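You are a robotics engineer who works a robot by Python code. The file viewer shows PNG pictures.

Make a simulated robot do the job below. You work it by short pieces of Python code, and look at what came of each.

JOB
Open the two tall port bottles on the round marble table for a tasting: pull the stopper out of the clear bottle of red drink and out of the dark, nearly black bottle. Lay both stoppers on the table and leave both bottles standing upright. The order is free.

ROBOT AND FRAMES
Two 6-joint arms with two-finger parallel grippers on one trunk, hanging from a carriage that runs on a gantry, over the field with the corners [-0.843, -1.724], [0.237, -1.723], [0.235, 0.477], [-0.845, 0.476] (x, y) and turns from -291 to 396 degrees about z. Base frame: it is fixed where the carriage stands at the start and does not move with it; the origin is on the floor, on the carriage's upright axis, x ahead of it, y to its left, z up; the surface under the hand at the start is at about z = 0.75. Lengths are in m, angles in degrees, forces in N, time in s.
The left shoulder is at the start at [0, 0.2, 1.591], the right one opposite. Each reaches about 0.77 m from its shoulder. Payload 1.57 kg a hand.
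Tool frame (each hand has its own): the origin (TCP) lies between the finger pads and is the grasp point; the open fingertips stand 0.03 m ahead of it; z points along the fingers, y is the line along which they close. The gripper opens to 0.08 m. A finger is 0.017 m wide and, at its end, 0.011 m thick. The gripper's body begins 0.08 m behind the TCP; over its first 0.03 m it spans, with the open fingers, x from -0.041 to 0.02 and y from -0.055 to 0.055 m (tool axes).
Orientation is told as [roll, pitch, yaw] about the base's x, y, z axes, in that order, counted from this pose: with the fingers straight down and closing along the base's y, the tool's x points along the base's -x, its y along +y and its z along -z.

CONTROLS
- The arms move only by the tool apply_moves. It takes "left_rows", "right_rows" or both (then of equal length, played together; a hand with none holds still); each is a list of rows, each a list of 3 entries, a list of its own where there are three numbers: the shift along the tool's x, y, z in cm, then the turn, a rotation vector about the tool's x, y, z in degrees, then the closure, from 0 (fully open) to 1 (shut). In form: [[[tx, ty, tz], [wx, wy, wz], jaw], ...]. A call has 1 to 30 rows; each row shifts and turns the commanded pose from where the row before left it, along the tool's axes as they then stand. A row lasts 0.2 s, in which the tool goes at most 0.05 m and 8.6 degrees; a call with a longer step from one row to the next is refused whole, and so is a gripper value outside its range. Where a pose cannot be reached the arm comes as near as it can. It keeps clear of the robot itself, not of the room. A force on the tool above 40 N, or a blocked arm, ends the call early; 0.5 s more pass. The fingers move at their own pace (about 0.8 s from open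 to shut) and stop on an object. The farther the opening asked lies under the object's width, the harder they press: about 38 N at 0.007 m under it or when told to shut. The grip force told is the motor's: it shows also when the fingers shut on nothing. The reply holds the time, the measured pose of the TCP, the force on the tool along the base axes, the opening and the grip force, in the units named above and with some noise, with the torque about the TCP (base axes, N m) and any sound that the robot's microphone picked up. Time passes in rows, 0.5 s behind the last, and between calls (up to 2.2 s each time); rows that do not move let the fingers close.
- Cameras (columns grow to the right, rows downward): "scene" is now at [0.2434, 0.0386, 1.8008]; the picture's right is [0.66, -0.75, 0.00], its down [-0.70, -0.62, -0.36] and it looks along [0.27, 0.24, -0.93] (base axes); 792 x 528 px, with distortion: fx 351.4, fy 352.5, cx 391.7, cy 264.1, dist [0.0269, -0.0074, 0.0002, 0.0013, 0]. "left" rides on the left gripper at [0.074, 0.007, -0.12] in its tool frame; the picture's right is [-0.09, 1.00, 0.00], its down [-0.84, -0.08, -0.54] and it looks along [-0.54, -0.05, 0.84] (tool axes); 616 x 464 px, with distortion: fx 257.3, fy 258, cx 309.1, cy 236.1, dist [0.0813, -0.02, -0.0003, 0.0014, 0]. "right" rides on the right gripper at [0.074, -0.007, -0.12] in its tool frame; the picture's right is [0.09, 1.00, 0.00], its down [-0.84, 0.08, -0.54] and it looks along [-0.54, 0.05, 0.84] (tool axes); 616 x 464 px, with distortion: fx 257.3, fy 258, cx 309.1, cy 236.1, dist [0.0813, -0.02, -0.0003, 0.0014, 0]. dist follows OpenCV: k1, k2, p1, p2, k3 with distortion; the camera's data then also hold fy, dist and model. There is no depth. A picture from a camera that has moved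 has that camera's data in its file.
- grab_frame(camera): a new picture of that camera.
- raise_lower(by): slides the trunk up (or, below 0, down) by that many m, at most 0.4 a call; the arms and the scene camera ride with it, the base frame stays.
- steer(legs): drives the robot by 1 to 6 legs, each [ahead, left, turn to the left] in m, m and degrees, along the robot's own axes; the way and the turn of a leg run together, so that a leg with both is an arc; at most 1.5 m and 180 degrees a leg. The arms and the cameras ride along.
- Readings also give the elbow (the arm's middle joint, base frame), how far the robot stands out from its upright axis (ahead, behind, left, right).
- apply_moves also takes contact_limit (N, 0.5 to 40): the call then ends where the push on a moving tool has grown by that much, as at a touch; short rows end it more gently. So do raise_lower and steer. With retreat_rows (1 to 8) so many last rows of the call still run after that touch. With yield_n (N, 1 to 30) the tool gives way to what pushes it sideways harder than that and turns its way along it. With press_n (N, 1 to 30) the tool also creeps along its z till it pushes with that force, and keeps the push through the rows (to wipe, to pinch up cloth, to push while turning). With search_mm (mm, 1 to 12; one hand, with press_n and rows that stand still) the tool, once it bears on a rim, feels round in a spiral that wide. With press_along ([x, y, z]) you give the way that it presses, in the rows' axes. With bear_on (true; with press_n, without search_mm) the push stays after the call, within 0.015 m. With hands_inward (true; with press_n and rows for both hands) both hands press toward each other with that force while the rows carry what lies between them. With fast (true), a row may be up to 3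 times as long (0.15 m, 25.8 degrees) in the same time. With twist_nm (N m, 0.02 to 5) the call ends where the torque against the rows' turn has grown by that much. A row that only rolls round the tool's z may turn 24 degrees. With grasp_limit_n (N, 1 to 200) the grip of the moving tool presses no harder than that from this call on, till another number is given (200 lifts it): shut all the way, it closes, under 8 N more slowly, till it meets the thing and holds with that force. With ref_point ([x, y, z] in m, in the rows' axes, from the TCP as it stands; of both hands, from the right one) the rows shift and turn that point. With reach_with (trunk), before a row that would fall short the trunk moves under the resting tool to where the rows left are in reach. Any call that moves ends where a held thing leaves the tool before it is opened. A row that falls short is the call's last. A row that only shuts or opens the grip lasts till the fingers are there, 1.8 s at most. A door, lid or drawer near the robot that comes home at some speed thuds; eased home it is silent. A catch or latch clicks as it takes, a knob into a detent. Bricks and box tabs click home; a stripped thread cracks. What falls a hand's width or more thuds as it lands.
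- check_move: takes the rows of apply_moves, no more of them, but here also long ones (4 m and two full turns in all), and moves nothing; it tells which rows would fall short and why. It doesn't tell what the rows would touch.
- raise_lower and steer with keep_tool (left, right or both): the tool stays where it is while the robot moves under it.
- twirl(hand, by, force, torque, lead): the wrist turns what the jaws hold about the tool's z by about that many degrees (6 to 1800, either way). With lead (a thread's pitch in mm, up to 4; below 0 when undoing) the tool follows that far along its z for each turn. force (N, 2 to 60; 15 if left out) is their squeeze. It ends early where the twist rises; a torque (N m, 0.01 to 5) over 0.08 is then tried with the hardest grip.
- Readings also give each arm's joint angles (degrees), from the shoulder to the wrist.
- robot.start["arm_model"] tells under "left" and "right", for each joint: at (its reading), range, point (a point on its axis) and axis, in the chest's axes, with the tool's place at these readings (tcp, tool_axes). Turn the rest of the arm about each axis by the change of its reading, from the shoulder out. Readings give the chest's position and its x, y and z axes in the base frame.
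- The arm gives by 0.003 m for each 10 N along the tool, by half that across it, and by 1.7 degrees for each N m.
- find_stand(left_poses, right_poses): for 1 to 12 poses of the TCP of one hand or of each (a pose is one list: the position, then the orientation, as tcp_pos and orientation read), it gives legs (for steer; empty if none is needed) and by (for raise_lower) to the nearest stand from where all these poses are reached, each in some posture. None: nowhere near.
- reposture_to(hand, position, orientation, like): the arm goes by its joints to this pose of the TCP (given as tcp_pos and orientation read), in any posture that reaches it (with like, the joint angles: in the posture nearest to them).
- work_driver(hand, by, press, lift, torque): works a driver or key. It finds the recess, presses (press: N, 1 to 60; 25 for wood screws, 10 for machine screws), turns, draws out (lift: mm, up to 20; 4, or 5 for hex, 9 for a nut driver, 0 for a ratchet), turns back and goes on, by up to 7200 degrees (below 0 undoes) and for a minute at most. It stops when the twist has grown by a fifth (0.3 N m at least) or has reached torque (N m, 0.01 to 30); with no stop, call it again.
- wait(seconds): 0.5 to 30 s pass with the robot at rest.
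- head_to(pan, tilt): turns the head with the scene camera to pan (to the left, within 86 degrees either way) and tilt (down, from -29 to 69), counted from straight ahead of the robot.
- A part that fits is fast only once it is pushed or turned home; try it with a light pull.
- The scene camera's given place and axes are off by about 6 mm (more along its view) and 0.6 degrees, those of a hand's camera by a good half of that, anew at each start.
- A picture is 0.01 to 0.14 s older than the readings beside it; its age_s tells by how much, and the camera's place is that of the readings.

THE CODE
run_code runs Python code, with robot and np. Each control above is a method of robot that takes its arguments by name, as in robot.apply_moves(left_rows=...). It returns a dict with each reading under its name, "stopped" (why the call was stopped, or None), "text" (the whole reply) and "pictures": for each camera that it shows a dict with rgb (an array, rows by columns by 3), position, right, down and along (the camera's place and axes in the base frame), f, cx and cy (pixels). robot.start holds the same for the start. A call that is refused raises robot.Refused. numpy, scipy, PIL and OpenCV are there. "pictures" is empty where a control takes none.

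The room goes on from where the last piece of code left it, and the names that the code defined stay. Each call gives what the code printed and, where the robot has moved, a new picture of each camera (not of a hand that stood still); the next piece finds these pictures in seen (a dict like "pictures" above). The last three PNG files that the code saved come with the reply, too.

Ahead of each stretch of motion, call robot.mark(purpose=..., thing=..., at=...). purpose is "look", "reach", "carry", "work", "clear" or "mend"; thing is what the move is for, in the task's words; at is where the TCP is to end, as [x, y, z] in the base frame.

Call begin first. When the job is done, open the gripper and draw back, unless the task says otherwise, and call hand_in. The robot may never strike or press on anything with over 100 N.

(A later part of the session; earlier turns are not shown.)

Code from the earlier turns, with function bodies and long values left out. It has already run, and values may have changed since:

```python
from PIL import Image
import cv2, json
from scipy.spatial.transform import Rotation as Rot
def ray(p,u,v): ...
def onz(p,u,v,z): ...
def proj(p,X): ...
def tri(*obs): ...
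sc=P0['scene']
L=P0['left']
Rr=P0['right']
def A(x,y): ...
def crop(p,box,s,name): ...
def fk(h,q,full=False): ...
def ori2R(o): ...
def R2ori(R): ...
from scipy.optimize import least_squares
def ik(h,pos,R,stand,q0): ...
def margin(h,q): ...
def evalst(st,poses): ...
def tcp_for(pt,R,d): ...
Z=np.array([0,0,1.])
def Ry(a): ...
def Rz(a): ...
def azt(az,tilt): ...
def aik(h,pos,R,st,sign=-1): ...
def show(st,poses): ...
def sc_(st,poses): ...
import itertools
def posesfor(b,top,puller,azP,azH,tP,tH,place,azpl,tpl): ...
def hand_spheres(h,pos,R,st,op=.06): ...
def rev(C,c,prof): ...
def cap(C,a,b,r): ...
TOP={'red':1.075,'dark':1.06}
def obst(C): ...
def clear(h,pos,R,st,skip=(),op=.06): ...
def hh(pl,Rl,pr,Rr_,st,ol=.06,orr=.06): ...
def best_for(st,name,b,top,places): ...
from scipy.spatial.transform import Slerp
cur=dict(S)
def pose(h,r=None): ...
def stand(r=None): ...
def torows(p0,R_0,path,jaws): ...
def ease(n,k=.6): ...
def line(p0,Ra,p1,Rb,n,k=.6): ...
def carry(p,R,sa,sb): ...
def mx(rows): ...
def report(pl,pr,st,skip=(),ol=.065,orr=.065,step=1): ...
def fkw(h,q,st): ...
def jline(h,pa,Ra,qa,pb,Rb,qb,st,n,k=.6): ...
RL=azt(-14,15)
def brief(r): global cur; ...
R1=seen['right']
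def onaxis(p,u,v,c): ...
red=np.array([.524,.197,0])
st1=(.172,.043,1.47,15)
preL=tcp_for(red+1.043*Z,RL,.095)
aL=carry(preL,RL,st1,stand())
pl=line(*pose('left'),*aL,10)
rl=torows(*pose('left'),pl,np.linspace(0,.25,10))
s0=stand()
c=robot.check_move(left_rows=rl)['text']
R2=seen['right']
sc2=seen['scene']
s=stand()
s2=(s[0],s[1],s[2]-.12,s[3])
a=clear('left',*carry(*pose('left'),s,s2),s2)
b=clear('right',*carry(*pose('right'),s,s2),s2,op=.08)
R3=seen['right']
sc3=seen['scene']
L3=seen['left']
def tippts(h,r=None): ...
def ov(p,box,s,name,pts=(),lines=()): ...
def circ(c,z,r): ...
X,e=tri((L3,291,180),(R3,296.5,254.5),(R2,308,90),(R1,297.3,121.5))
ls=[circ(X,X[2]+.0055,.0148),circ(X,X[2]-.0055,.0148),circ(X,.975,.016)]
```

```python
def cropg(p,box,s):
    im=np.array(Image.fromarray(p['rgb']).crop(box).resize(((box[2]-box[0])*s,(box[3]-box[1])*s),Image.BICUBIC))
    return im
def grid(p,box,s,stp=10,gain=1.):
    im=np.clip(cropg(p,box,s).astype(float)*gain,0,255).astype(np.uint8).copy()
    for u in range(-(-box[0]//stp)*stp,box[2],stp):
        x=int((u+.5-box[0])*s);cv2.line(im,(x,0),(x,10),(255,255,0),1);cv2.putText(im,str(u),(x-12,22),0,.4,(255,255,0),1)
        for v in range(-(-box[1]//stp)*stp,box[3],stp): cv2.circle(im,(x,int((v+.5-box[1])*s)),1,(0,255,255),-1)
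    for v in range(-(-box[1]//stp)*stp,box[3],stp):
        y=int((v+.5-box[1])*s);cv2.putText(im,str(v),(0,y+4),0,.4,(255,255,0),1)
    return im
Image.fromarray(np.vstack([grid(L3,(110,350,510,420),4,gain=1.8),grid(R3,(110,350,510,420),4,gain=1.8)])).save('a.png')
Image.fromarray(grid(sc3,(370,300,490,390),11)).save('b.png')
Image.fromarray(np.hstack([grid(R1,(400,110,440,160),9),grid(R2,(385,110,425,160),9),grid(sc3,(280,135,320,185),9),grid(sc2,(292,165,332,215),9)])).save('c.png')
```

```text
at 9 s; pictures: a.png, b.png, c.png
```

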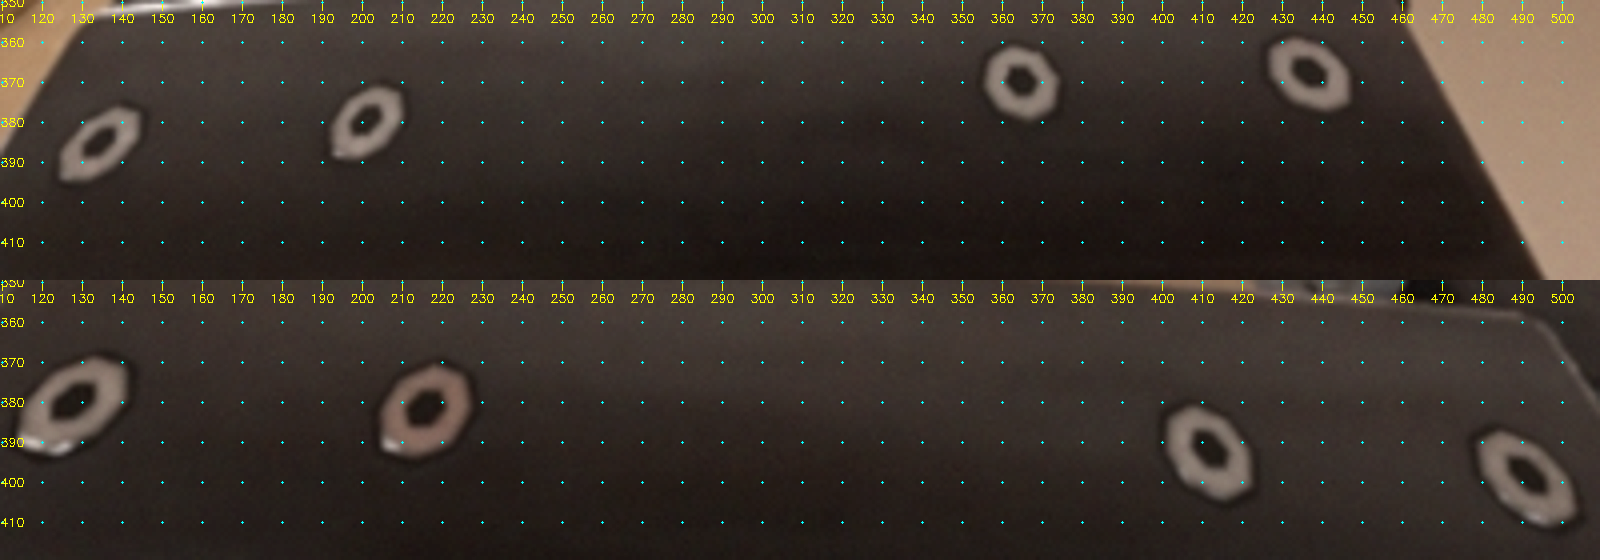

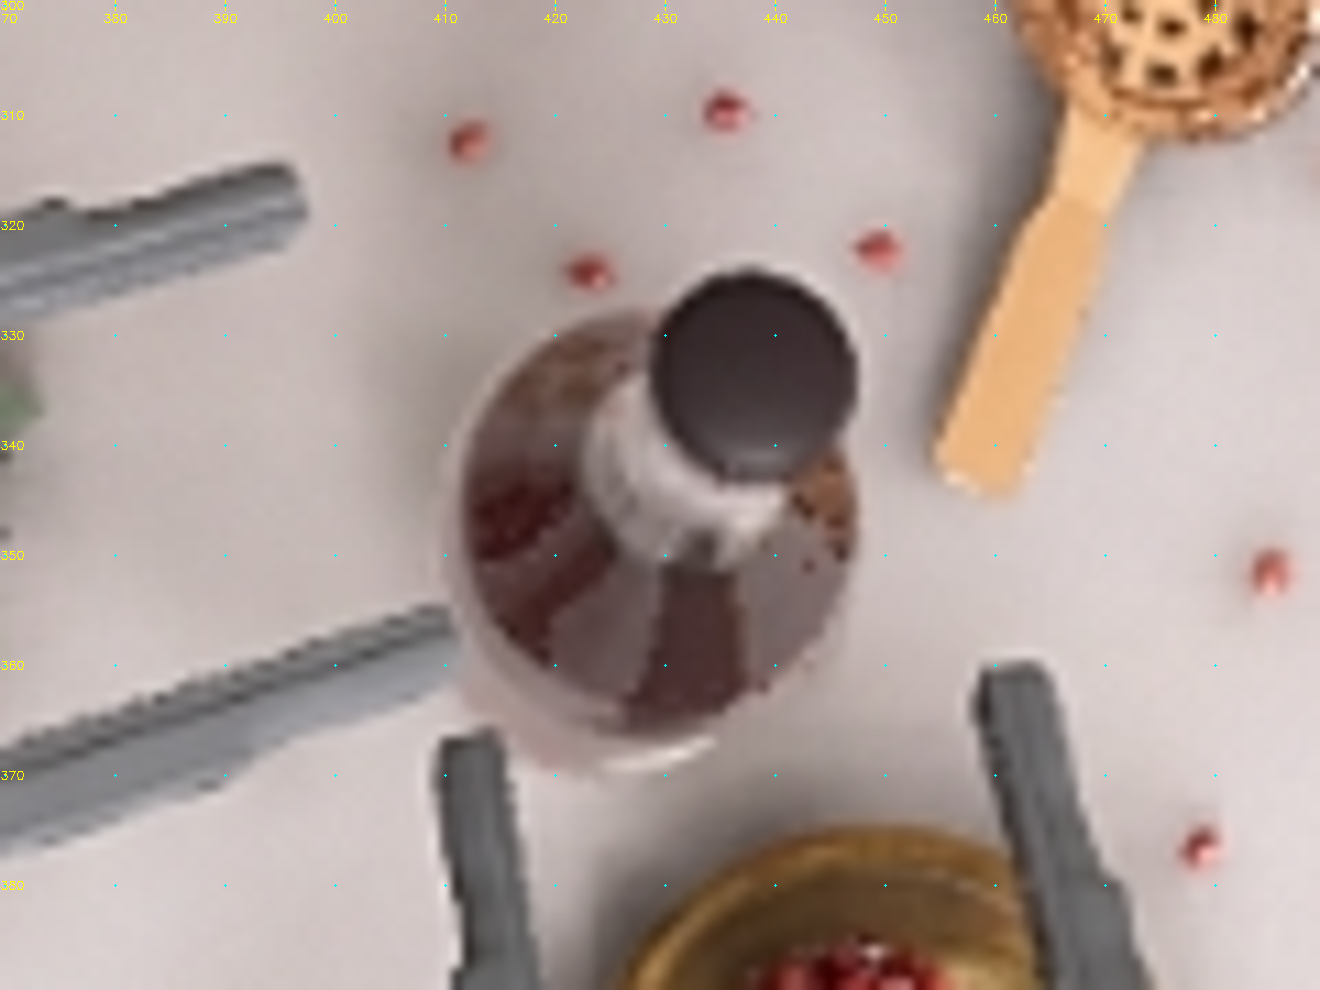

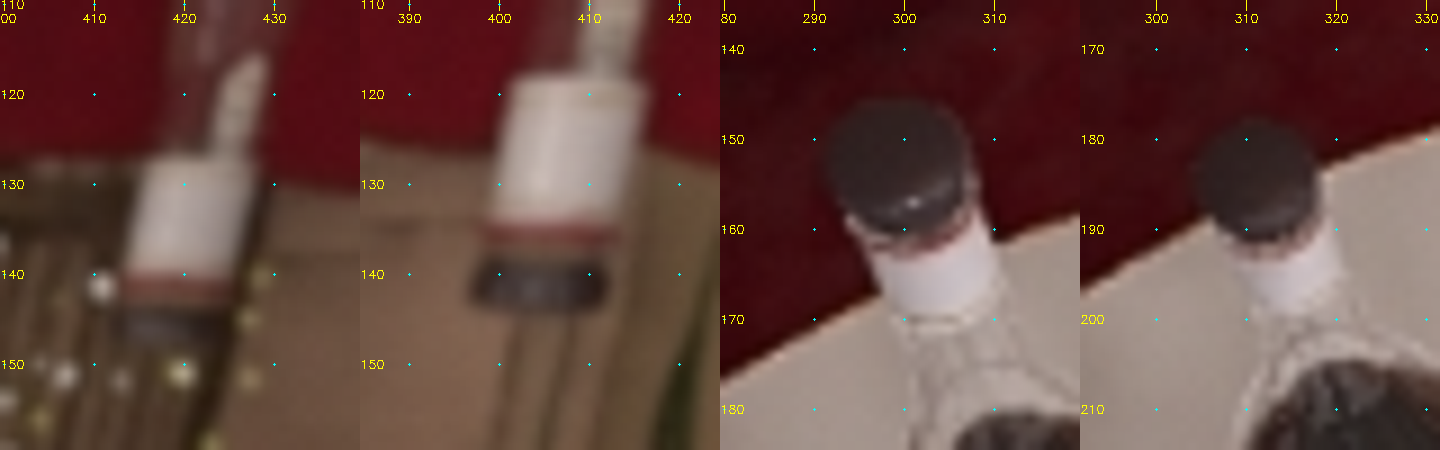

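```python
def fixp(p,e):
    B=np.stack([p['right'],p['down'],p['along']],1);U,_,Vt=np.linalg.svd(B);B=U@Vt
    q=dict(p);q['position']=np.array(p['position'])+B@e[:3];B2=B@Rot.from_rotvec(e[3:]).as_matrix()
    q['right'],q['down'],q['along']=B2.T;return q
r3=dict(cur)
pL,RL3=pose('left',r3);pR,RR3=pose('right',r3)
TL=lambda v:pL+RL3@np.array(v);TR=lambda v:pR+RR3@np.array(v)
W=dict(red=[('l',L3,291.2,180.0,.6),('r',R3,296.0,254.5,.7),('r',R2,308.0,91.3,.8),('r',R1,297.2,121.2,.6),('s',sc3,438,333.4,.5),('s',sc,420.9,253.9,.5),('s',sc2,431,343.5,1)],
 dark=[('r',R1,418.7,145.7,.8),('r',R2,404.3,141.2,.6),('r',R3,394.3,195,1),('s',sc3,299.3,153,.6),('s',sc2,311.2,184.5,.6),('s',sc,275.4,144.9,.6)],
 s1=[('s',sc,*A(612,437),.7),('l',L,519,160,.8),('r',Rr,589,292,.8)],
 s2=[('s',sc,*A(605,459),.7),('l',L,519.5,153,.8),('r',Rr,591,284,.8)],
 s3=[('s',sc,*A(739,565),.7),('l',L,423.5,165,.8),('r',Rr,503,277,.8)],
 s4=[('s',sc,*A(826,647),.7),('s',sc3,412,312.3,.5),('l',L,366,169,.8)],
 s5=[('s',sc,*A(953,647),.9),('s',sc3,449.2,322,.5)],
 s6=[('s',sc,*A(1085,787),.7),('s',sc3,478.5,376.3,.5)])
names=list(W)
X0=np.array([tri(*[(o[1],o[2],o[3]) for o in W[k]])[0] for k in names])
scrL=[(134.4,385.3),(201.2,380),(364.8,370),(436.7,367.8)];scrR=[(127.8,380.3),(216,382),(411.7,392.6),(491.2,398.5)]
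f=lambda x,y,b,s:(b[0]+x/s-.5,b[1]+y/s-.5)
tipL=[f(243,998,(220,60),7),f(277,1150,(220,60),7),f(917,935,(220,60),7),f(910,1105,(220,60),7)]
tipR=[f(183,510,(210,100),6),f(190,660,(210,100),6),f(995,585,(210,100),6),f(962,712,(210,100),6)]
def resid(x,pr=False):
    E={'l':x[:6],'r':x[6:12],'s':x[12:18]};a,b,sx,sz,tz,tw,ty=x[18:25];Xs=x[25:].reshape(-1,3);r=[]
    for k,X in zip(names,Xs):
        for c,p,u,v,sg in W[k]:
            d=(proj(fixp(p,E[c]),X)[0]-[u,v]);r+=list(d/np.hypot(sg,.5))
            if pr: print(k,c,d.round(1))
        if k[0]=='s': r.append((X[2]-.753)/.003)
    for c,p,T,scr,tip,op in(('l',L3,TL,scrL,tipL,.0598),('r',R3,TR,scrR,tipR,.0803)):
        q=fixp(p,E[c])
        d=proj(q,[T((sx,y,sz)) for y in(-a,-b,b,a)])-np.array(scr);r+=list(d.ravel()/1.)
        if pr: print('screw',c,d.round(1).ravel())
        d=proj(q,[T((xx*tw,y*(op/2+ty),tz)) for y in(-1,1) for xx in(1,-1)])-np.array(tip);r+=list(d.ravel()/1.)
        if pr: print('tip',c,d.round(1).ravel())
    for T,uv,v in((TR,(414.5,366),(-.0085,.04,.03)),(TR,(458.6,360.3),(-.0085,-.04,.03)),(TL,(396.7,316.5),(-.0085,.03,.03))):
        d=proj(fixp(sc3,E['s']),T(v))[0]-uv;r+=list(d/1.5)
        if pr: print('scene tip',d.round(1))
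    for c,k in(('l',.6),('r',.6),('s',1)): r+=list(E[c]/(k*np.array([.005,.005,.01,.008,.008,.008])))
    r+=[(tz-.03)/.001,(tw-.0085)/.0005,ty/.0005,(sx-.02)/.002]
    return np.array(r)
x0=np.r_[np.zeros(18),.033,.018,.02,-.09,.03,.0085,0,X0.ravel()]
sol=least_squares(resid,x0,x_scale=.001);x=sol.x;resid(x,True)
E={'left':x[:6],'right':x[6:12],'scene':x[12:18]};print(E,x[18:25]);print(dict(zip(names,x[25:].reshape(-1,3))))
sd=np.sqrt(np.diag(np.linalg.inv(sol.jac.T@sol.jac)));print(sd[25:31],sol.cost)
```

```text
red l [-1.2  0.1]
red r [-1.2 -1.9]
red r [0.7 0.8]
red r [0.6 1.1]
red s [-0.2  0.1]
red s [-0.2 -0.6]
red s [-0.3 -0.3]
dark r [-0.1 -0. ]
dark r [0.7 0.3]
dark r [-0.8 -0.5]
dark s [ 0.2 -0.1]
dark s [0.3 0.1]
dark s [-0.3 -0. ]
s1 s [0.2 0.2]
s1 l [0.  0.6]
s1 r [ 0.3 -0.3]
s2 s [0.2 0.2]
s2 l [0.1 0.2]
s2 r [ 0.1 -0.1]
s3 s [0.2 0.4]
s3 l [-0.7 -0.5]
s3 r [0.9 1. ]
s4 s [-0.2 -0.2]
s4 s [-0.   0.1]
s4 l [-0.2  0.1]
s5 s [-0.2 -0.2]
s5 s [0.1 0.1]
s6 s [-0.1 -0.1]
s6 s [0.1 0.1]
screw l [-0.1 -0.2 -0.  -0.3  0.1  0.1  0.2  0.2]
tip l [ 0.6 -0.   0.9  0.3 -0.5  0.6  0.7 -0.8]
screw r [ 0.2  0.6  0.2  0.3  0.1 -0.6  0.  -0.2]
tip r [-1.1 -0.4 -0.8 -0.5  0.  -0.9 -0.6  1.4]
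scene tip [ 0.6 -0.4]
scene tip [-0.5 -0.4]
scene tip [0.8 2.7]
{'left': array([ 0.0051, -0.003 ,  0.0017, -0.0029, -0.0058,  0.0009]), 'right': array([-0.0011, -0.0018,  0.0101, -0.0064,  0.0045,  0.0012]), 'scene': array([-0.0003,  0.0057,  0.0046, -0.01  ,  0.0007, -0.0003])} [ 0.0323  0.0177  0.0197 -0.086   0.0299  0.008  -0.0002]
{'red': array([0.516 , 0.1916, 1.048 ]), 'dark': array([0.4966, 0.6684, 1.0481]), 's1': array([0.5738, 0.5529, 0.7511]), 's2': array([0.5548, 0.5422, 0.7521]), 's3': array([0.5583, 0.3929, 0.7501]), 's4': array([0.5518, 0.2947, 0.7526]), 's5': array([0.6187, 0.2191, 0.7529]), 's6': array([0.5975, 0.0707, 0.7529])}
[0.0005 0.0006 0.0006 0.0014 0.0031 0.0019] 25.89010938276063
at 9 s; pictures: none, as the robot has not moved
```

```python
red=np.array([.516,.1916,0]);dark=np.array([.4966,.6684,0]);TOP={'red':1.055,'dark':1.055}
def G(cam,d=None): return fixp((d or seen)[cam],E[cam])
ls=[circ(red,1.054,.016),circ(red,1.043,.016),circ(red,.985,.015),circ(red,.96,.0175)]
ov(fixp(L3,E['left']),(220,60,390,230),7,'a.png',tippts('left'),ls)
ov(fixp(R3,E['right']),(210,100,410,280),6,'b.png',tippts('right'),ls)
ov(fixp(R2,E['right']),(270,40,350,120),10,'c.png',[],ls)
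```

```text
at 9 s; pictures: a.png, b.png, c.png
```

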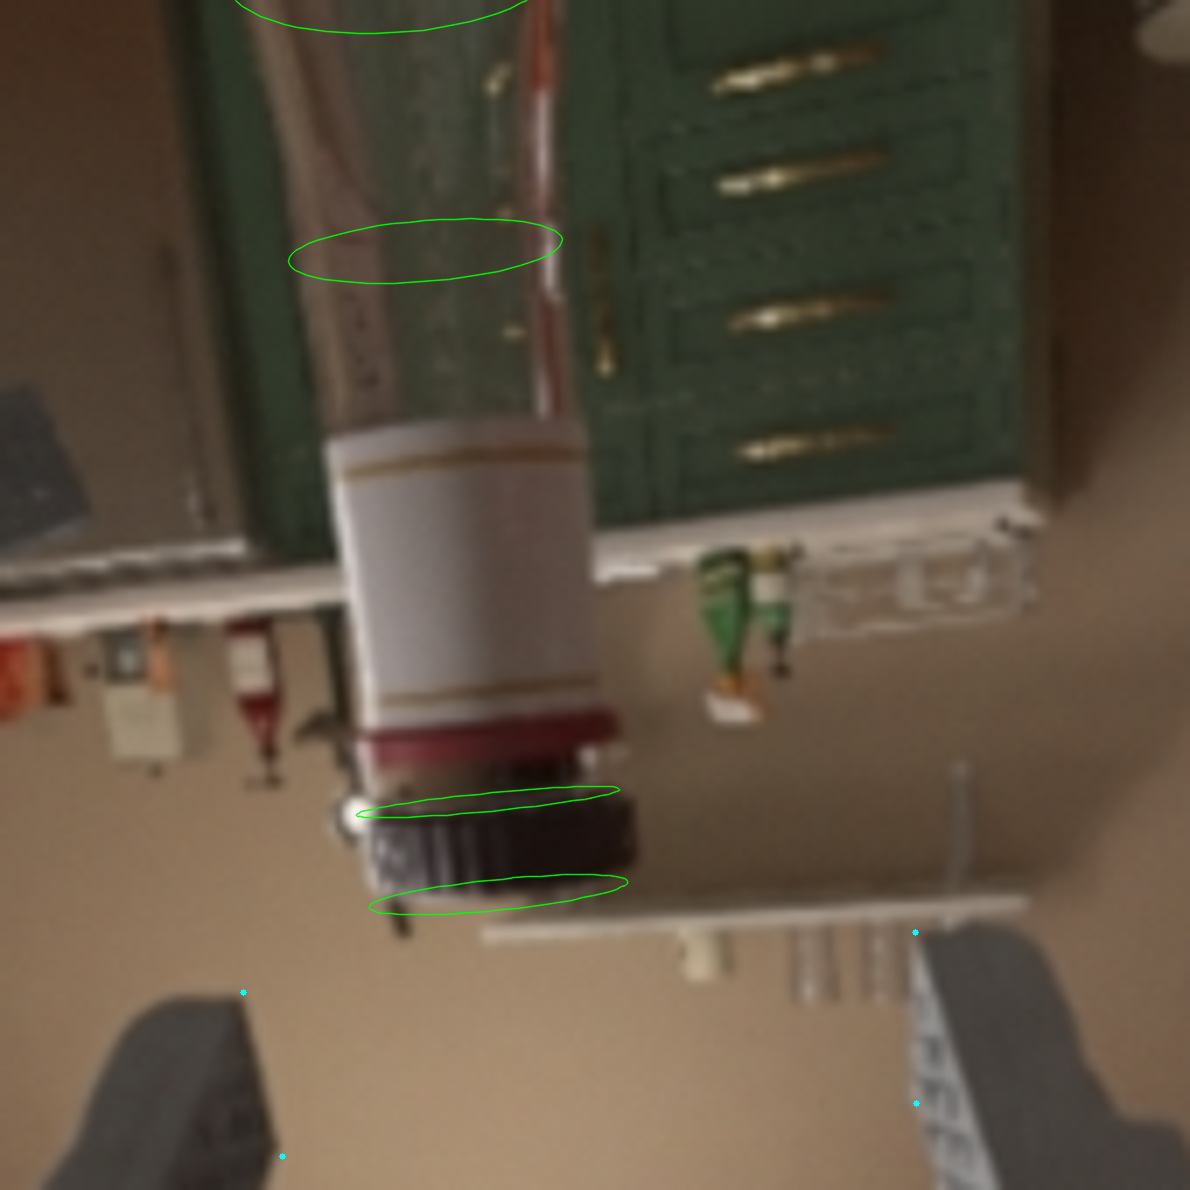

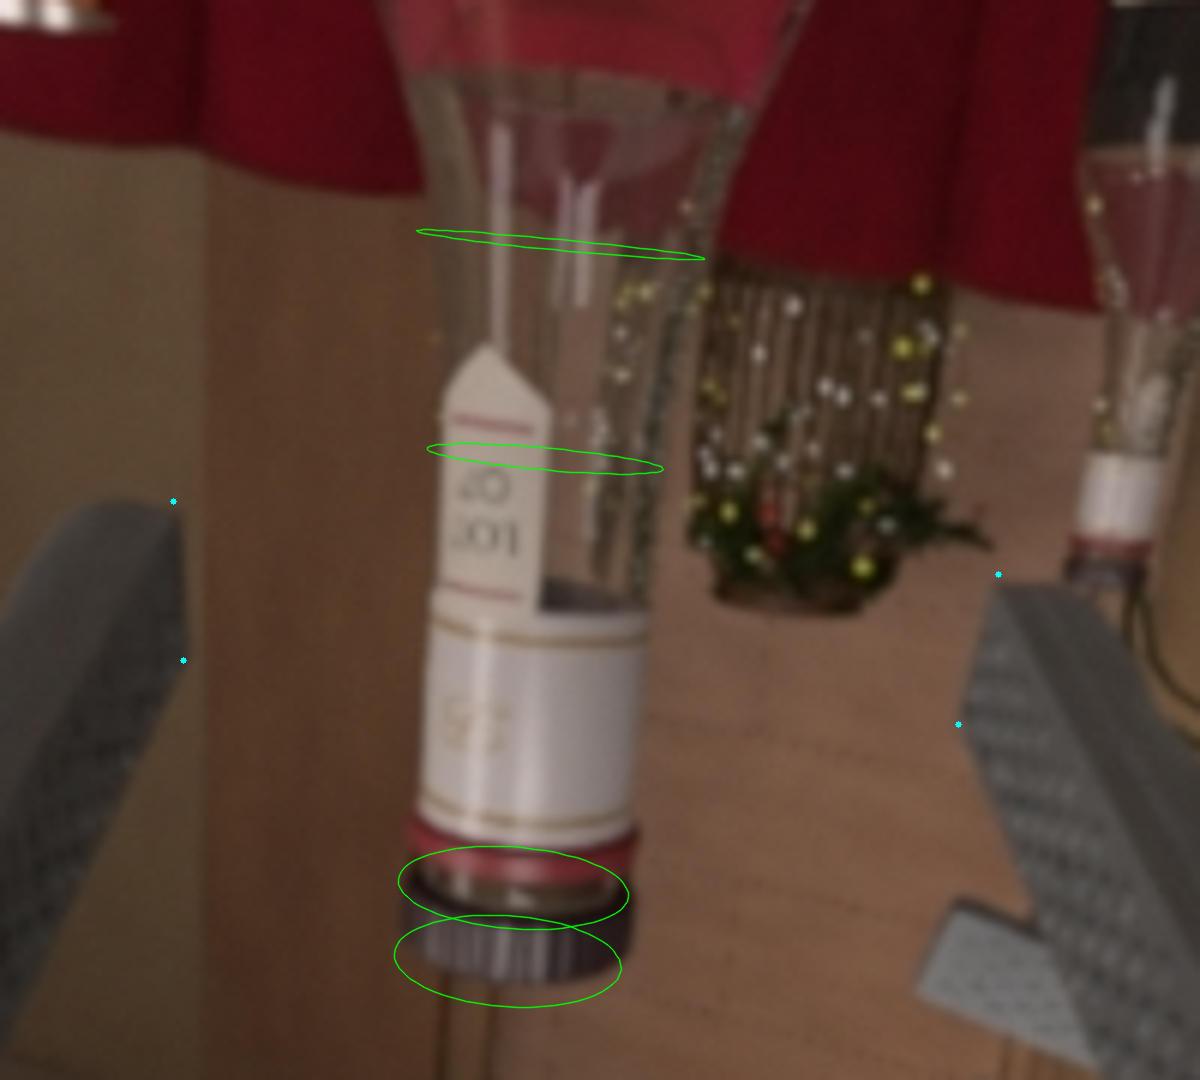

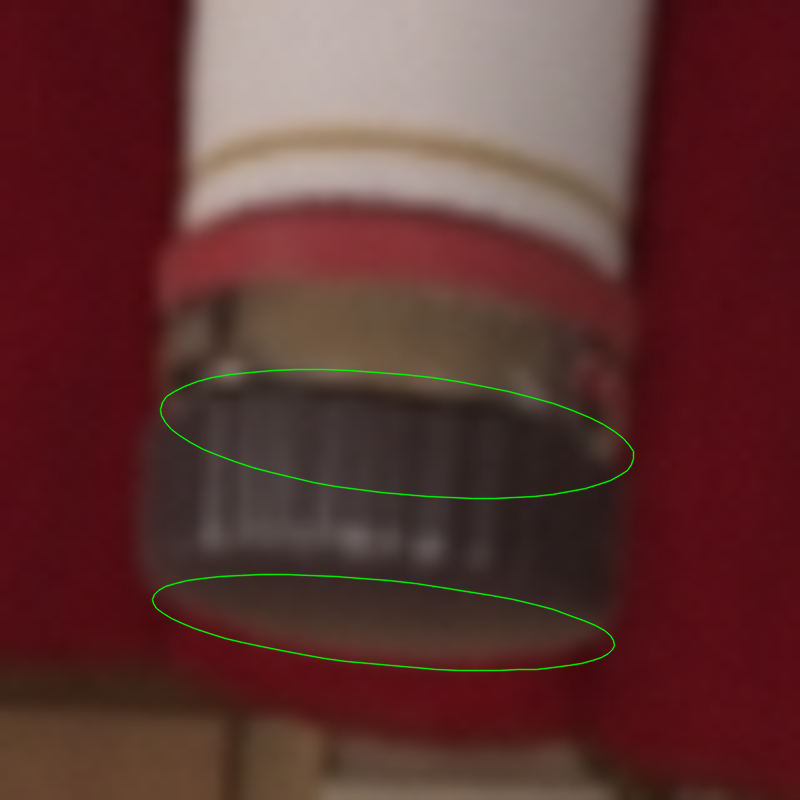

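```python
red=np.array([.5154,.1923,0])
RL=azt(-14,15);RR=azt(63,15)
gL=(tcp_for(red+1.052*Z,RL,.017),RL);gR=(tcp_for(red+.985*Z,RR,.002),RR)
def approach(h,g,n):
    p,R=pose(h);d=g[1].T@(p-g[0]);out=[];sl=Slerp([0,1],Rot.from_matrix([R,g[1]]))
    for s in ease(n,.8):
        k=min(1,s/.6);out.append((g[0]+g[1]@np.array([d[0]*(1-k),d[1]*(1-k),d[2]*(1-s)]),sl(k).as_matrix()))
    return out
n=7
pl=approach('left',gL,n);pr=approach('right',gR,n)
report(pl,pr,stand(),skip=['red'],ol=.054,orr=.055)
rl=torows(*pose('left'),pl+[gL],list(np.linspace(.25,.36,n))+[.36]);rr=torows(*pose('right'),pr+[gR],list(np.linspace(.05,.4,n))+[1])
c=robot.check_move(left_rows=rl,right_rows=rr)['text'];print(c,mx(rl),mx(rr))
if c.startswith('every'):
    robot.mark(purpose='reach',thing='neck and stopper of the clear bottle of red drink',at=gL[0].tolist())
    brief(robot.apply_moves(left_rows=rl,right_rows=rr))
    print(gL[0],gR[0])
```

```text
0 [0.435 0.225 1.069] [2, -28, 111, 72, -32, -78] (0.06, 'handle') | [0.48  0.129 1.003] [-9, -12, 83, 89, -38, -101] (0.149, 'plate') hh 0.048
1 [0.444 0.219 1.067] [-2, -27, 110, 70, -28, -75] (0.062, 'handle') | [0.486 0.138 1.   ] [-11, -10, 81, 90, -36, -102] (0.145, 'plate') hh 0.044
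2 [0.457 0.211 1.066] [-6, -25, 109, 66, -24, -70] (0.067, 'handle') | [0.493 0.151 0.997] [-14, -7, 77, 93, -33, -103] (0.139, 'plate') hh 0.042
3 [0.471 0.203 1.064] [-11, -22, 107, 61, -20, -64] (0.074, 'handle') | [0.501 0.164 0.993] [-16, -4, 74, 95, -31, -106] (0.134, 'plate') hh 0.042
4 [0.485 0.2   1.06 ] [-12, -20, 104, 59, -19, -62] (0.076, 'handle') | [0.507 0.177 0.99 ] [-18, -2, 70, 99, -30, -109] (0.129, 'plate') hh 0.032
5 [0.495 0.197 1.058] [-13, -18, 102, 58, -18, -60] (0.079, 'handle') | [0.512 0.186 0.987] [-19, 0, 66, 102, -29, -111] (0.127, 'plate') hh 0.025
6 [0.499 0.196 1.056] [-14, -17, 101, 57, -17, -60] (0.081, 'handle') | [0.515 0.191 0.986] [-20, 2, 65, 103, -28, -113] (0.125, 'plate') hh 0.022
every row is in reach (np.float64(1.64), np.float64(0.15)) (np.float64(1.6), np.float64(0.24))
stopped: None
left [0.5003, 0.1961, 1.0569] [-0.4, -74.8, -13.9] F [-0.6, -0.9, 0.4] T [0.03, -0.02, 0.0] op 0.0511 gf 0.0 q [-13.4, -17.0, 0.0, 101.1, 57.6, -17.8, -60.3]
right [0.5158, 0.1919, 0.9855] [-0.8, -75.2, 63.5] F [-1.0, 0.8, 0.4] T [-0.01, -0.03, -0.01] op 0.0334 gf 38.0 q [-20.0, 1.6, 0.0, 64.3, 104.0, -28.1, -113.8]
stand [ 0.1648  0.0523  1.4713 14.6782] {"left joints allow a turn about the tool's z of": [110.0, -230.0], "right joints allow a turn about the tool's z of": [280.0, -60.0]}
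[0.4995 0.1963 1.0564] [0.5145 0.1906 0.9855]
at 12 s; pictures: scene, right, left
```

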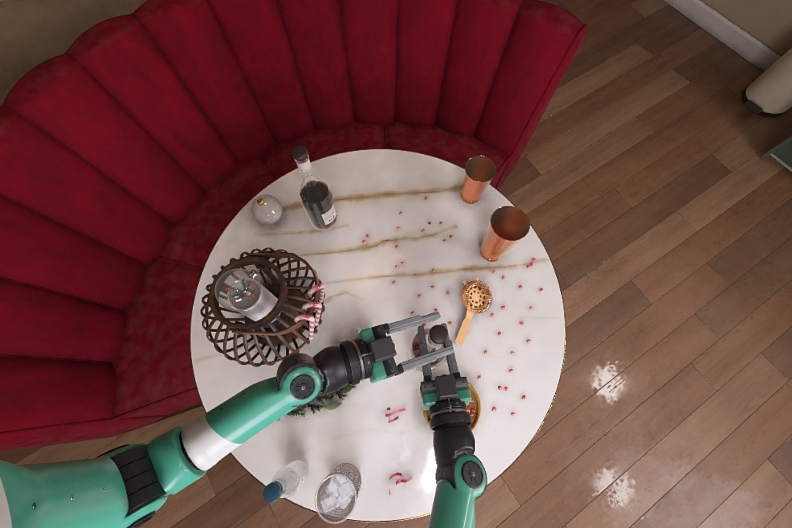

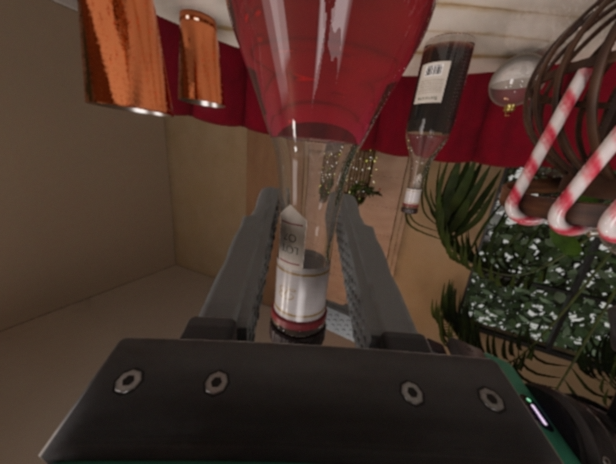

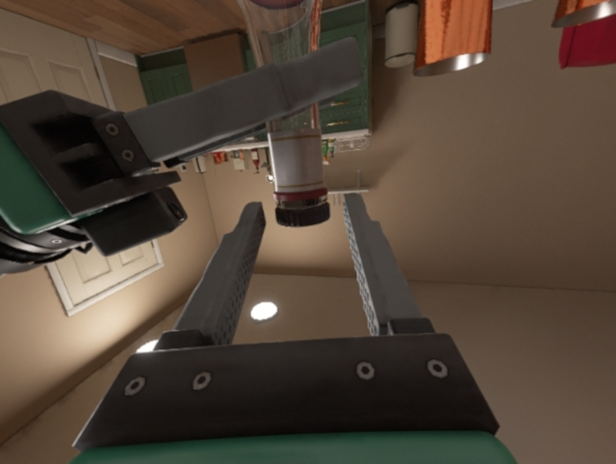

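```python
L4=G('left');R4=G('right');sc4=G('scene')
ls=[circ(red,1.053,.016),circ(red,1.0425,.016)]
p,R=pose('left');o=cur['left_opening']/2
pts=tippts('left')+[p+R@np.array([x,y*o,.017]) for y in(-1,1) for x in(-.0085,.0085)]
ov(L4,(230,150,390,270),8,'a.png',pts,ls)
ov(sc4,(380,295,480,385),11,'b.png',pts,ls)
print(tri((L4,302.2,214.8),(sc4,438,333.4)),tri((L4,302.2,214.8),(fixp(L3,E['left']),291.2,180.0)))
```

```text
(array([0.5159, 0.1915, 1.0493]), [0.0001, 0.0001]) (array([0.5097, 0.1943, 1.0476]), [0.0008, 0.0008])
at 12 s; pictures: a.png, b.png
```

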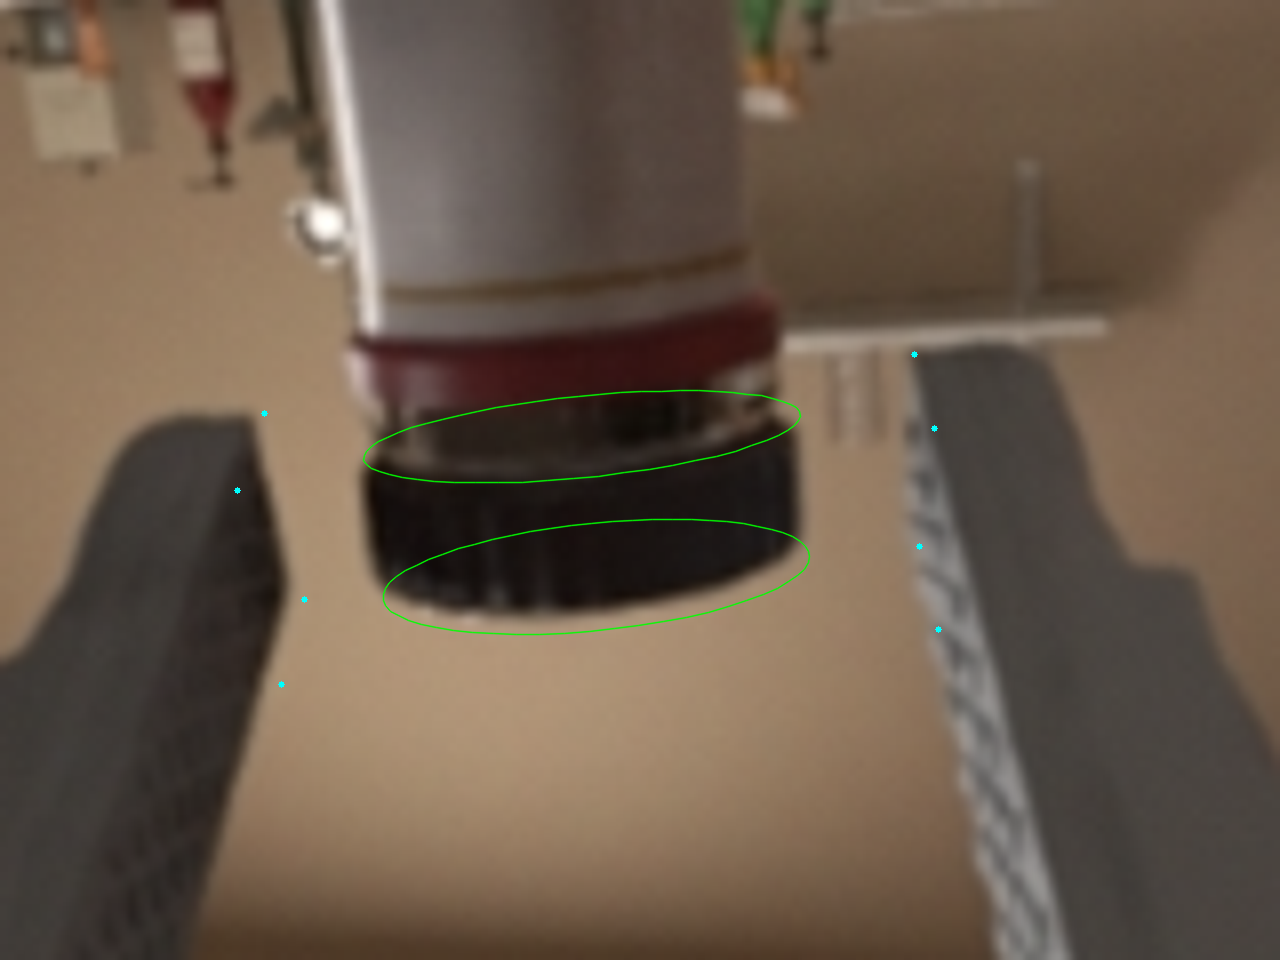

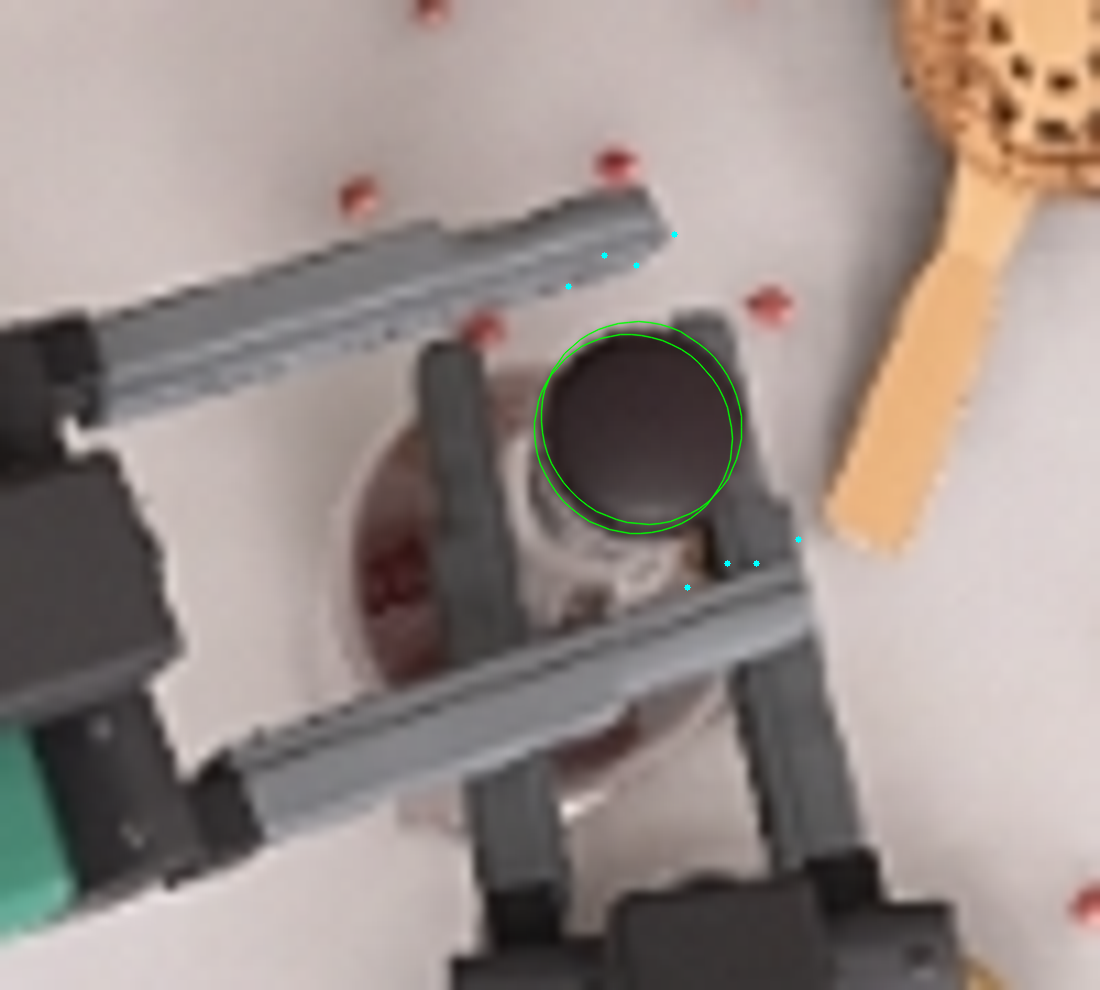

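```python
robot.mark(purpose='work',thing='stopper of the clear bottle of red drink',at=(pose('left')[0]+.045*Z).tolist())
brief(robot.apply_moves(left_rows=[[[0,0,0],[0,0,0],1]]))
if .026<cur['left_opening']<.037:
    p,R=pose('left')
    dz=np.cumsum([.002,.003,.003,.003,.004,.004,.004,.005,.005,.006,.006])
    rl=torows(p,R,[(p+d*Z,R) for d in dz],[1]*len(dz))
    r=robot.apply_moves(left_rows=rl);brief(r);print(r['text'])
```

```text
stopped: None
left [0.5002, 0.1963, 1.0569] [-0.5, -74.9, -13.8] F [0.0, 0.3, 0.3] T [-0.03, 0.01, -0.03] op 0.0318 gf 38.0 q [-13.4, -17.1, 0.0, 101.1, 57.6, -17.8, -60.3]
right [0.5159, 0.1919, 0.9855] [-0.8, -75.2, 63.5] F [-1.6, 1.1, 0.9] T [0.01, 0.02, 0.1] op 0.0334 gf 37.5 q [-20.0, 1.6, 0.0, 64.3, 104.0, -28.1, -113.8]
stand [ 0.1649  0.0523  1.4713 14.6782] {'left_mean force': [0.02, -0.45, 0.22], 'right_mean force': [-1.07, 0.55, 0.58], "left joints allow a turn about the tool's z of": [110.0, -230.0]}
stopped: None
left [0.5002, 0.1966, 1.1009] [-0.4, -74.8, -14.0] F [0.4, -0.5, 0.8] T [0.0, -0.02, 0.02] op 0.0318 gf 38.0 q [-13.5, -18.2, 0.0, 113.0, 37.0, -25.1, -38.3]
right [0.5159, 0.1919, 0.9855] [-0.6, -75.1, 63.5] F [-1.5, 0.5, 1.0] T [-0.01, -0.03, 0.0] op 0.0334 gf 38.4 q [-20.0, 1.6, 0.0, 64.3, 104.0, -28.1, -113.8]
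stand [ 0.1649  0.0524  1.4713 14.6782] {"left joints allow a turn about the tool's z of": [130.0, -210.0], 'heard': 'pop'}
time_s: 15.0
left_tcp_pos: [0.5002, 0.1966, 1.1009]
left_orientation: [-0.4, -74.8, -14.0]
left_force: [0.4, -0.5, 0.8]
left_ft_torque: [0.0, -0.02, 0.02]
left_opening: 0.0318
left_gripper_force: 38.0
left_joint angles: [-13.5, -18.2, 0.0, 113.0, 37.0, -25.1, -38.3]
left_elbow: [0.0509, 0.2467, 1.1769]
right_tcp_pos: [0.5159, 0.1919, 0.9855]
right_orientation: [-0.6, -75.1, 63.5]
right_force: [-1.5, 0.5, 1.0]
right_ft_torque: [-0.01, -0.03, 0.0]
right_opening: 0.0334
right_gripper_force: 38.4
right_joint angles: [-20.0, 1.6, 0.0, 64.3, 104.0, -28.1, -113.8]
right_elbow: [0.2528, -0.1132, 1.1719]
left joints allow a turn about the tool's z of: [130.0, -210.0]
trunk travel left (down, up): [-0.471, 0.165]
robot x, y, heading: [0.1676, 0.0506, 14.9]
stands out: [0.415, 0.118, 0.276, 0.28]
chest position: [0.1649, 0.0524, 1.4713]
chest axes: [[0.9674, 0.2534, -0.0001], [-0.2534, 0.9674, 0.0001], [0.0002, -0.0001, 1.0]]
head pan, tilt: [41.7, 68.7]
heard: pop
at 15 s; pictures: scene, left
```

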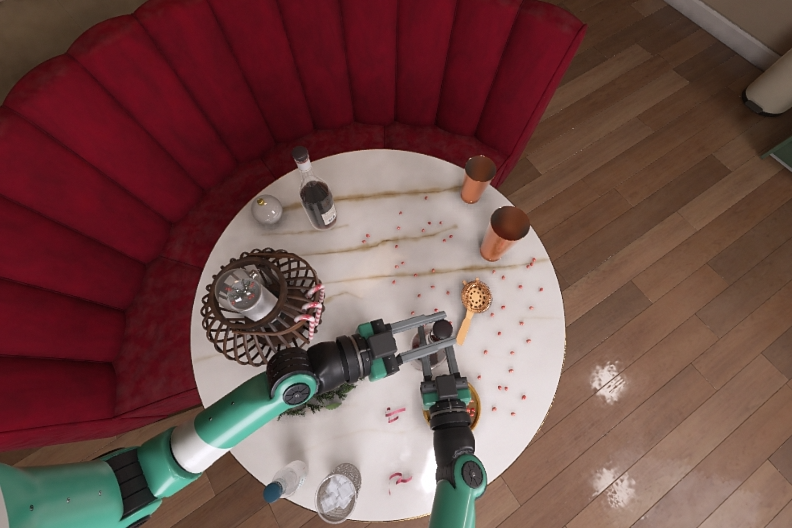

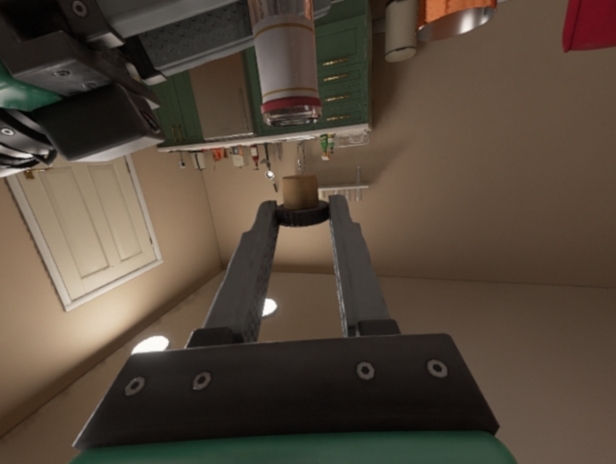

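```python
L5=G('left');p,R=pose('left');ax=np.array([.5157,.192,0])
hb=1.0425+.044
ov(L5,(250,90,360,240),8,'a.png',[],[circ(ax,hb,.016),circ(ax,hb+.0105,.016),circ(ax,hb-.017,.01),circ(ax,1.0425,.015)])
# stopper in the tool frame
def stopper_pts(h,ax,hb,cl=.017):
    p,R=pose(h);Pw=np.vstack([circ(ax,hb,.016),circ(ax,hb+.0105,.016),circ(ax,hb-cl,.01)]);return (Pw-p)@R
SP=stopper_pts('left',ax,hb)
for t in (80,83,85,87):
    Rt=azt(-14,t);w=SP@Rt.T;print(t,w[:60,2].min(),w[120:,2].min(),'tip',min((Rt@np.array([x,0,.03]))[2] for x in(-.0085,.0085)))
spot=np.array([.385,.185,.75])
ov(fixp(sc2,E['scene']),(270,300,470,480),6,'b.png',[spot],[circ(spot,.75,.03)])
```

```text
80 -0.03521711060901829 -0.03703039024808402 tip -0.031020242100535146
83 -0.03520323609914594 -0.03607537244452901 tip -0.030812273968183413
85 -0.03514036784259861 -0.035383587706886835 tip -0.03062666475610746
87 -0.03503468646079378 -0.03464869351804767 tip -0.030403741670702235
at 15 s; pictures: a.png, b.png
```

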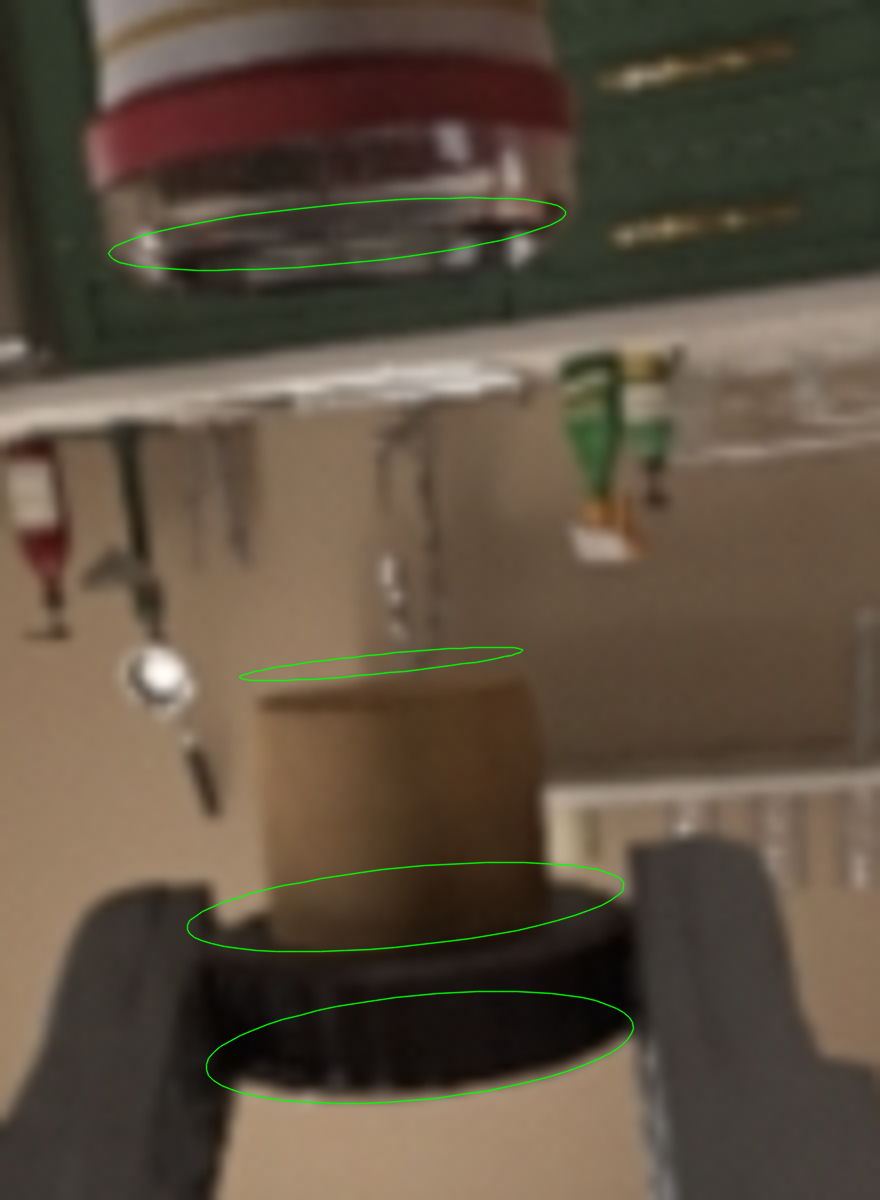

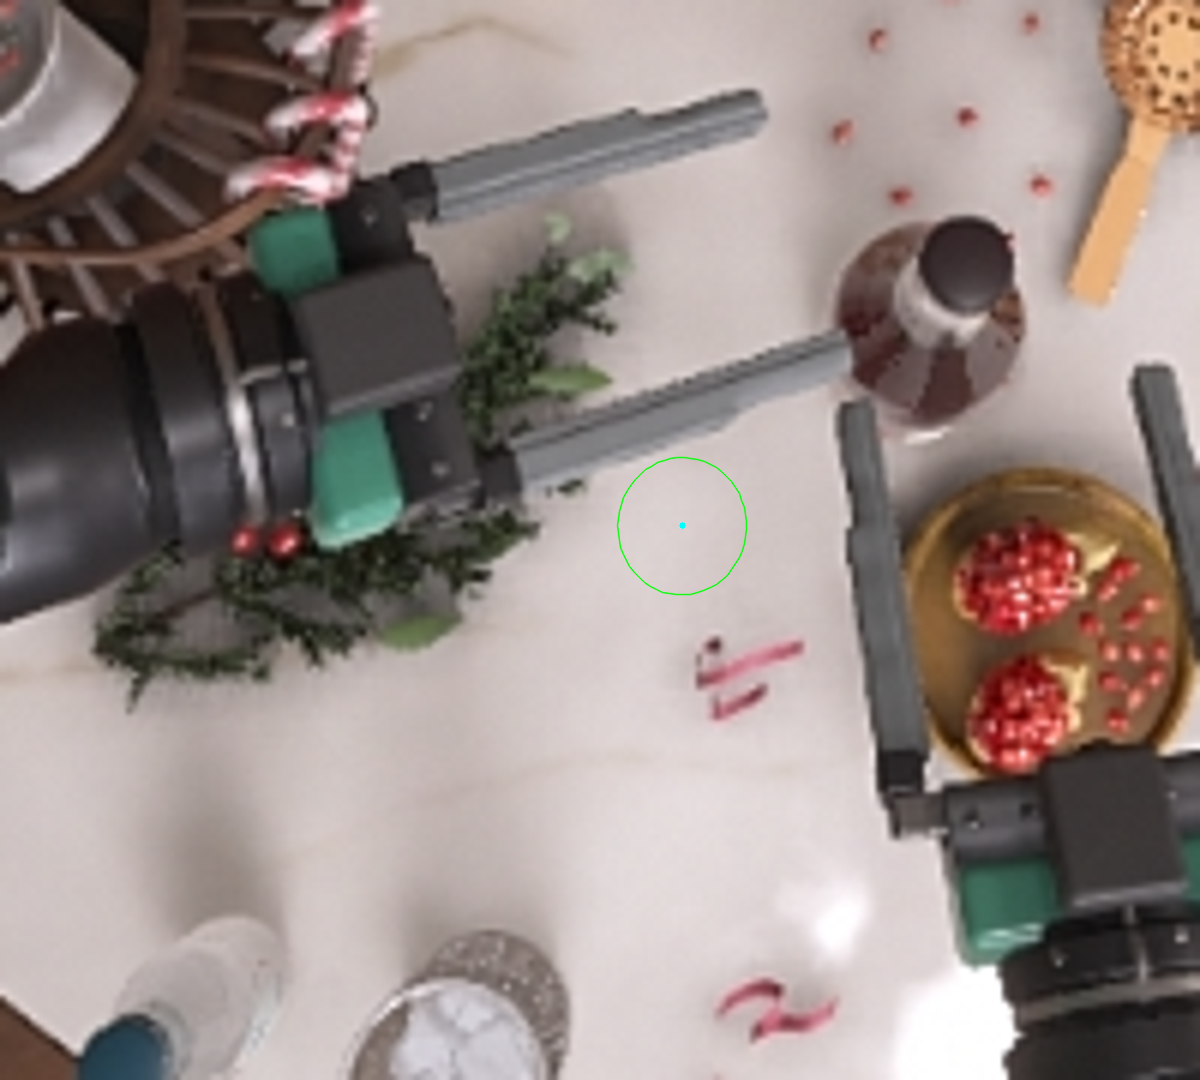

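```python
print('small bottle cap',tri((fixp(sc,E['scene']),324,408),(sc4,272,492)))
print('ring centre',tri((fixp(sc,E['scene']),*A(287,668)),(sc4,238,290),(fixp(sc2,E['scene']),259,299)))
def poses2(azH,azP,tH,tP,pl,azpl):
    RH=azt(azH,tH);RP=azt(azP,tP)
    return [('left',tcp_for(dark+.99*Z,RH,.002),RH),('left',tcp_for(dark+.99*Z,RH,.08),RH),('right',tcp_for(dark+1.052*Z,RP,.017),RP),('right',tcp_for(dark+1.052*Z,RP,.09),RP),('right',tcp_for(dark+1.095*Z,RP,.017),RP),('right',np.array([*pl,.785]),azt(azpl,tP+68))]
res=[]
for x,y,hd in itertools.product([.16,.19,.22],[.34,.37,.4,.43],[25,35,45,55]):
  for azH,azP in((-10,68),(-5,73),(0,78),(5,83)):
    st=(x,y,1.471,hd);ps=poses2(azH,azP,18,15,(.53,.45),60)
    m=sc_(st,ps)
    if m>0: res.append((round(float(m),1),st,azH,azP,min(clear(*p,st,skip=['dark']) for p in ps)))
res.sort(reverse=True);print(*res[:14],sep='\n')
```

```text
small bottle cap (array([0.1226, 0.1377, 0.9292]), [0.0007, 0.0007])
ring centre (array([0.2474, 0.4933, 0.9789]), [0.0151, 0.0064, 0.0124])
(13.9, (0.16, 0.4, 1.471, 45), 0, 78, (0.026, 'handle'))
(13.6, (0.19, 0.37, 1.471, 45), 5, 83, (0.025, 'lantern'))
(12.1, (0.22, 0.43, 1.471, 25), 0, 78, (0.026, 'handle'))
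(12.0, (0.16, 0.4, 1.471, 45), -5, 73, (0.015, 'handle'))
(11.7, (0.19, 0.43, 1.471, 35), -5, 73, (0.015, 'handle'))
(11.6, (0.22, 0.4, 1.471, 35), 5, 83, (0.025, 'lantern'))
(11.3, (0.19, 0.37, 1.471, 45), 0, 78, (0.026, 'handle'))
(11.0, (0.19, 0.43, 1.471, 35), 0, 78, (0.026, 'handle'))
(10.8, (0.19, 0.34, 1.471, 55), 5, 83, (0.025, 'lantern'))
(10.7, (0.22, 0.4, 1.471, 35), 0, 78, (0.026, 'handle'))
(10.3, (0.16, 0.37, 1.471, 55), 0, 78, (0.026, 'handle'))
(9.8, (0.22, 0.34, 1.471, 45), 5, 83, (0.025, 'lantern'))
(9.8, (0.16, 0.34, 1.471, 55), 5, 83, (0.025, 'lantern'))
(9.6, (0.22, 0.37, 1.471, 45), 5, 83, (0.025, 'lantern'))
at 15 s; pictures: none, as the robot has not moved
```

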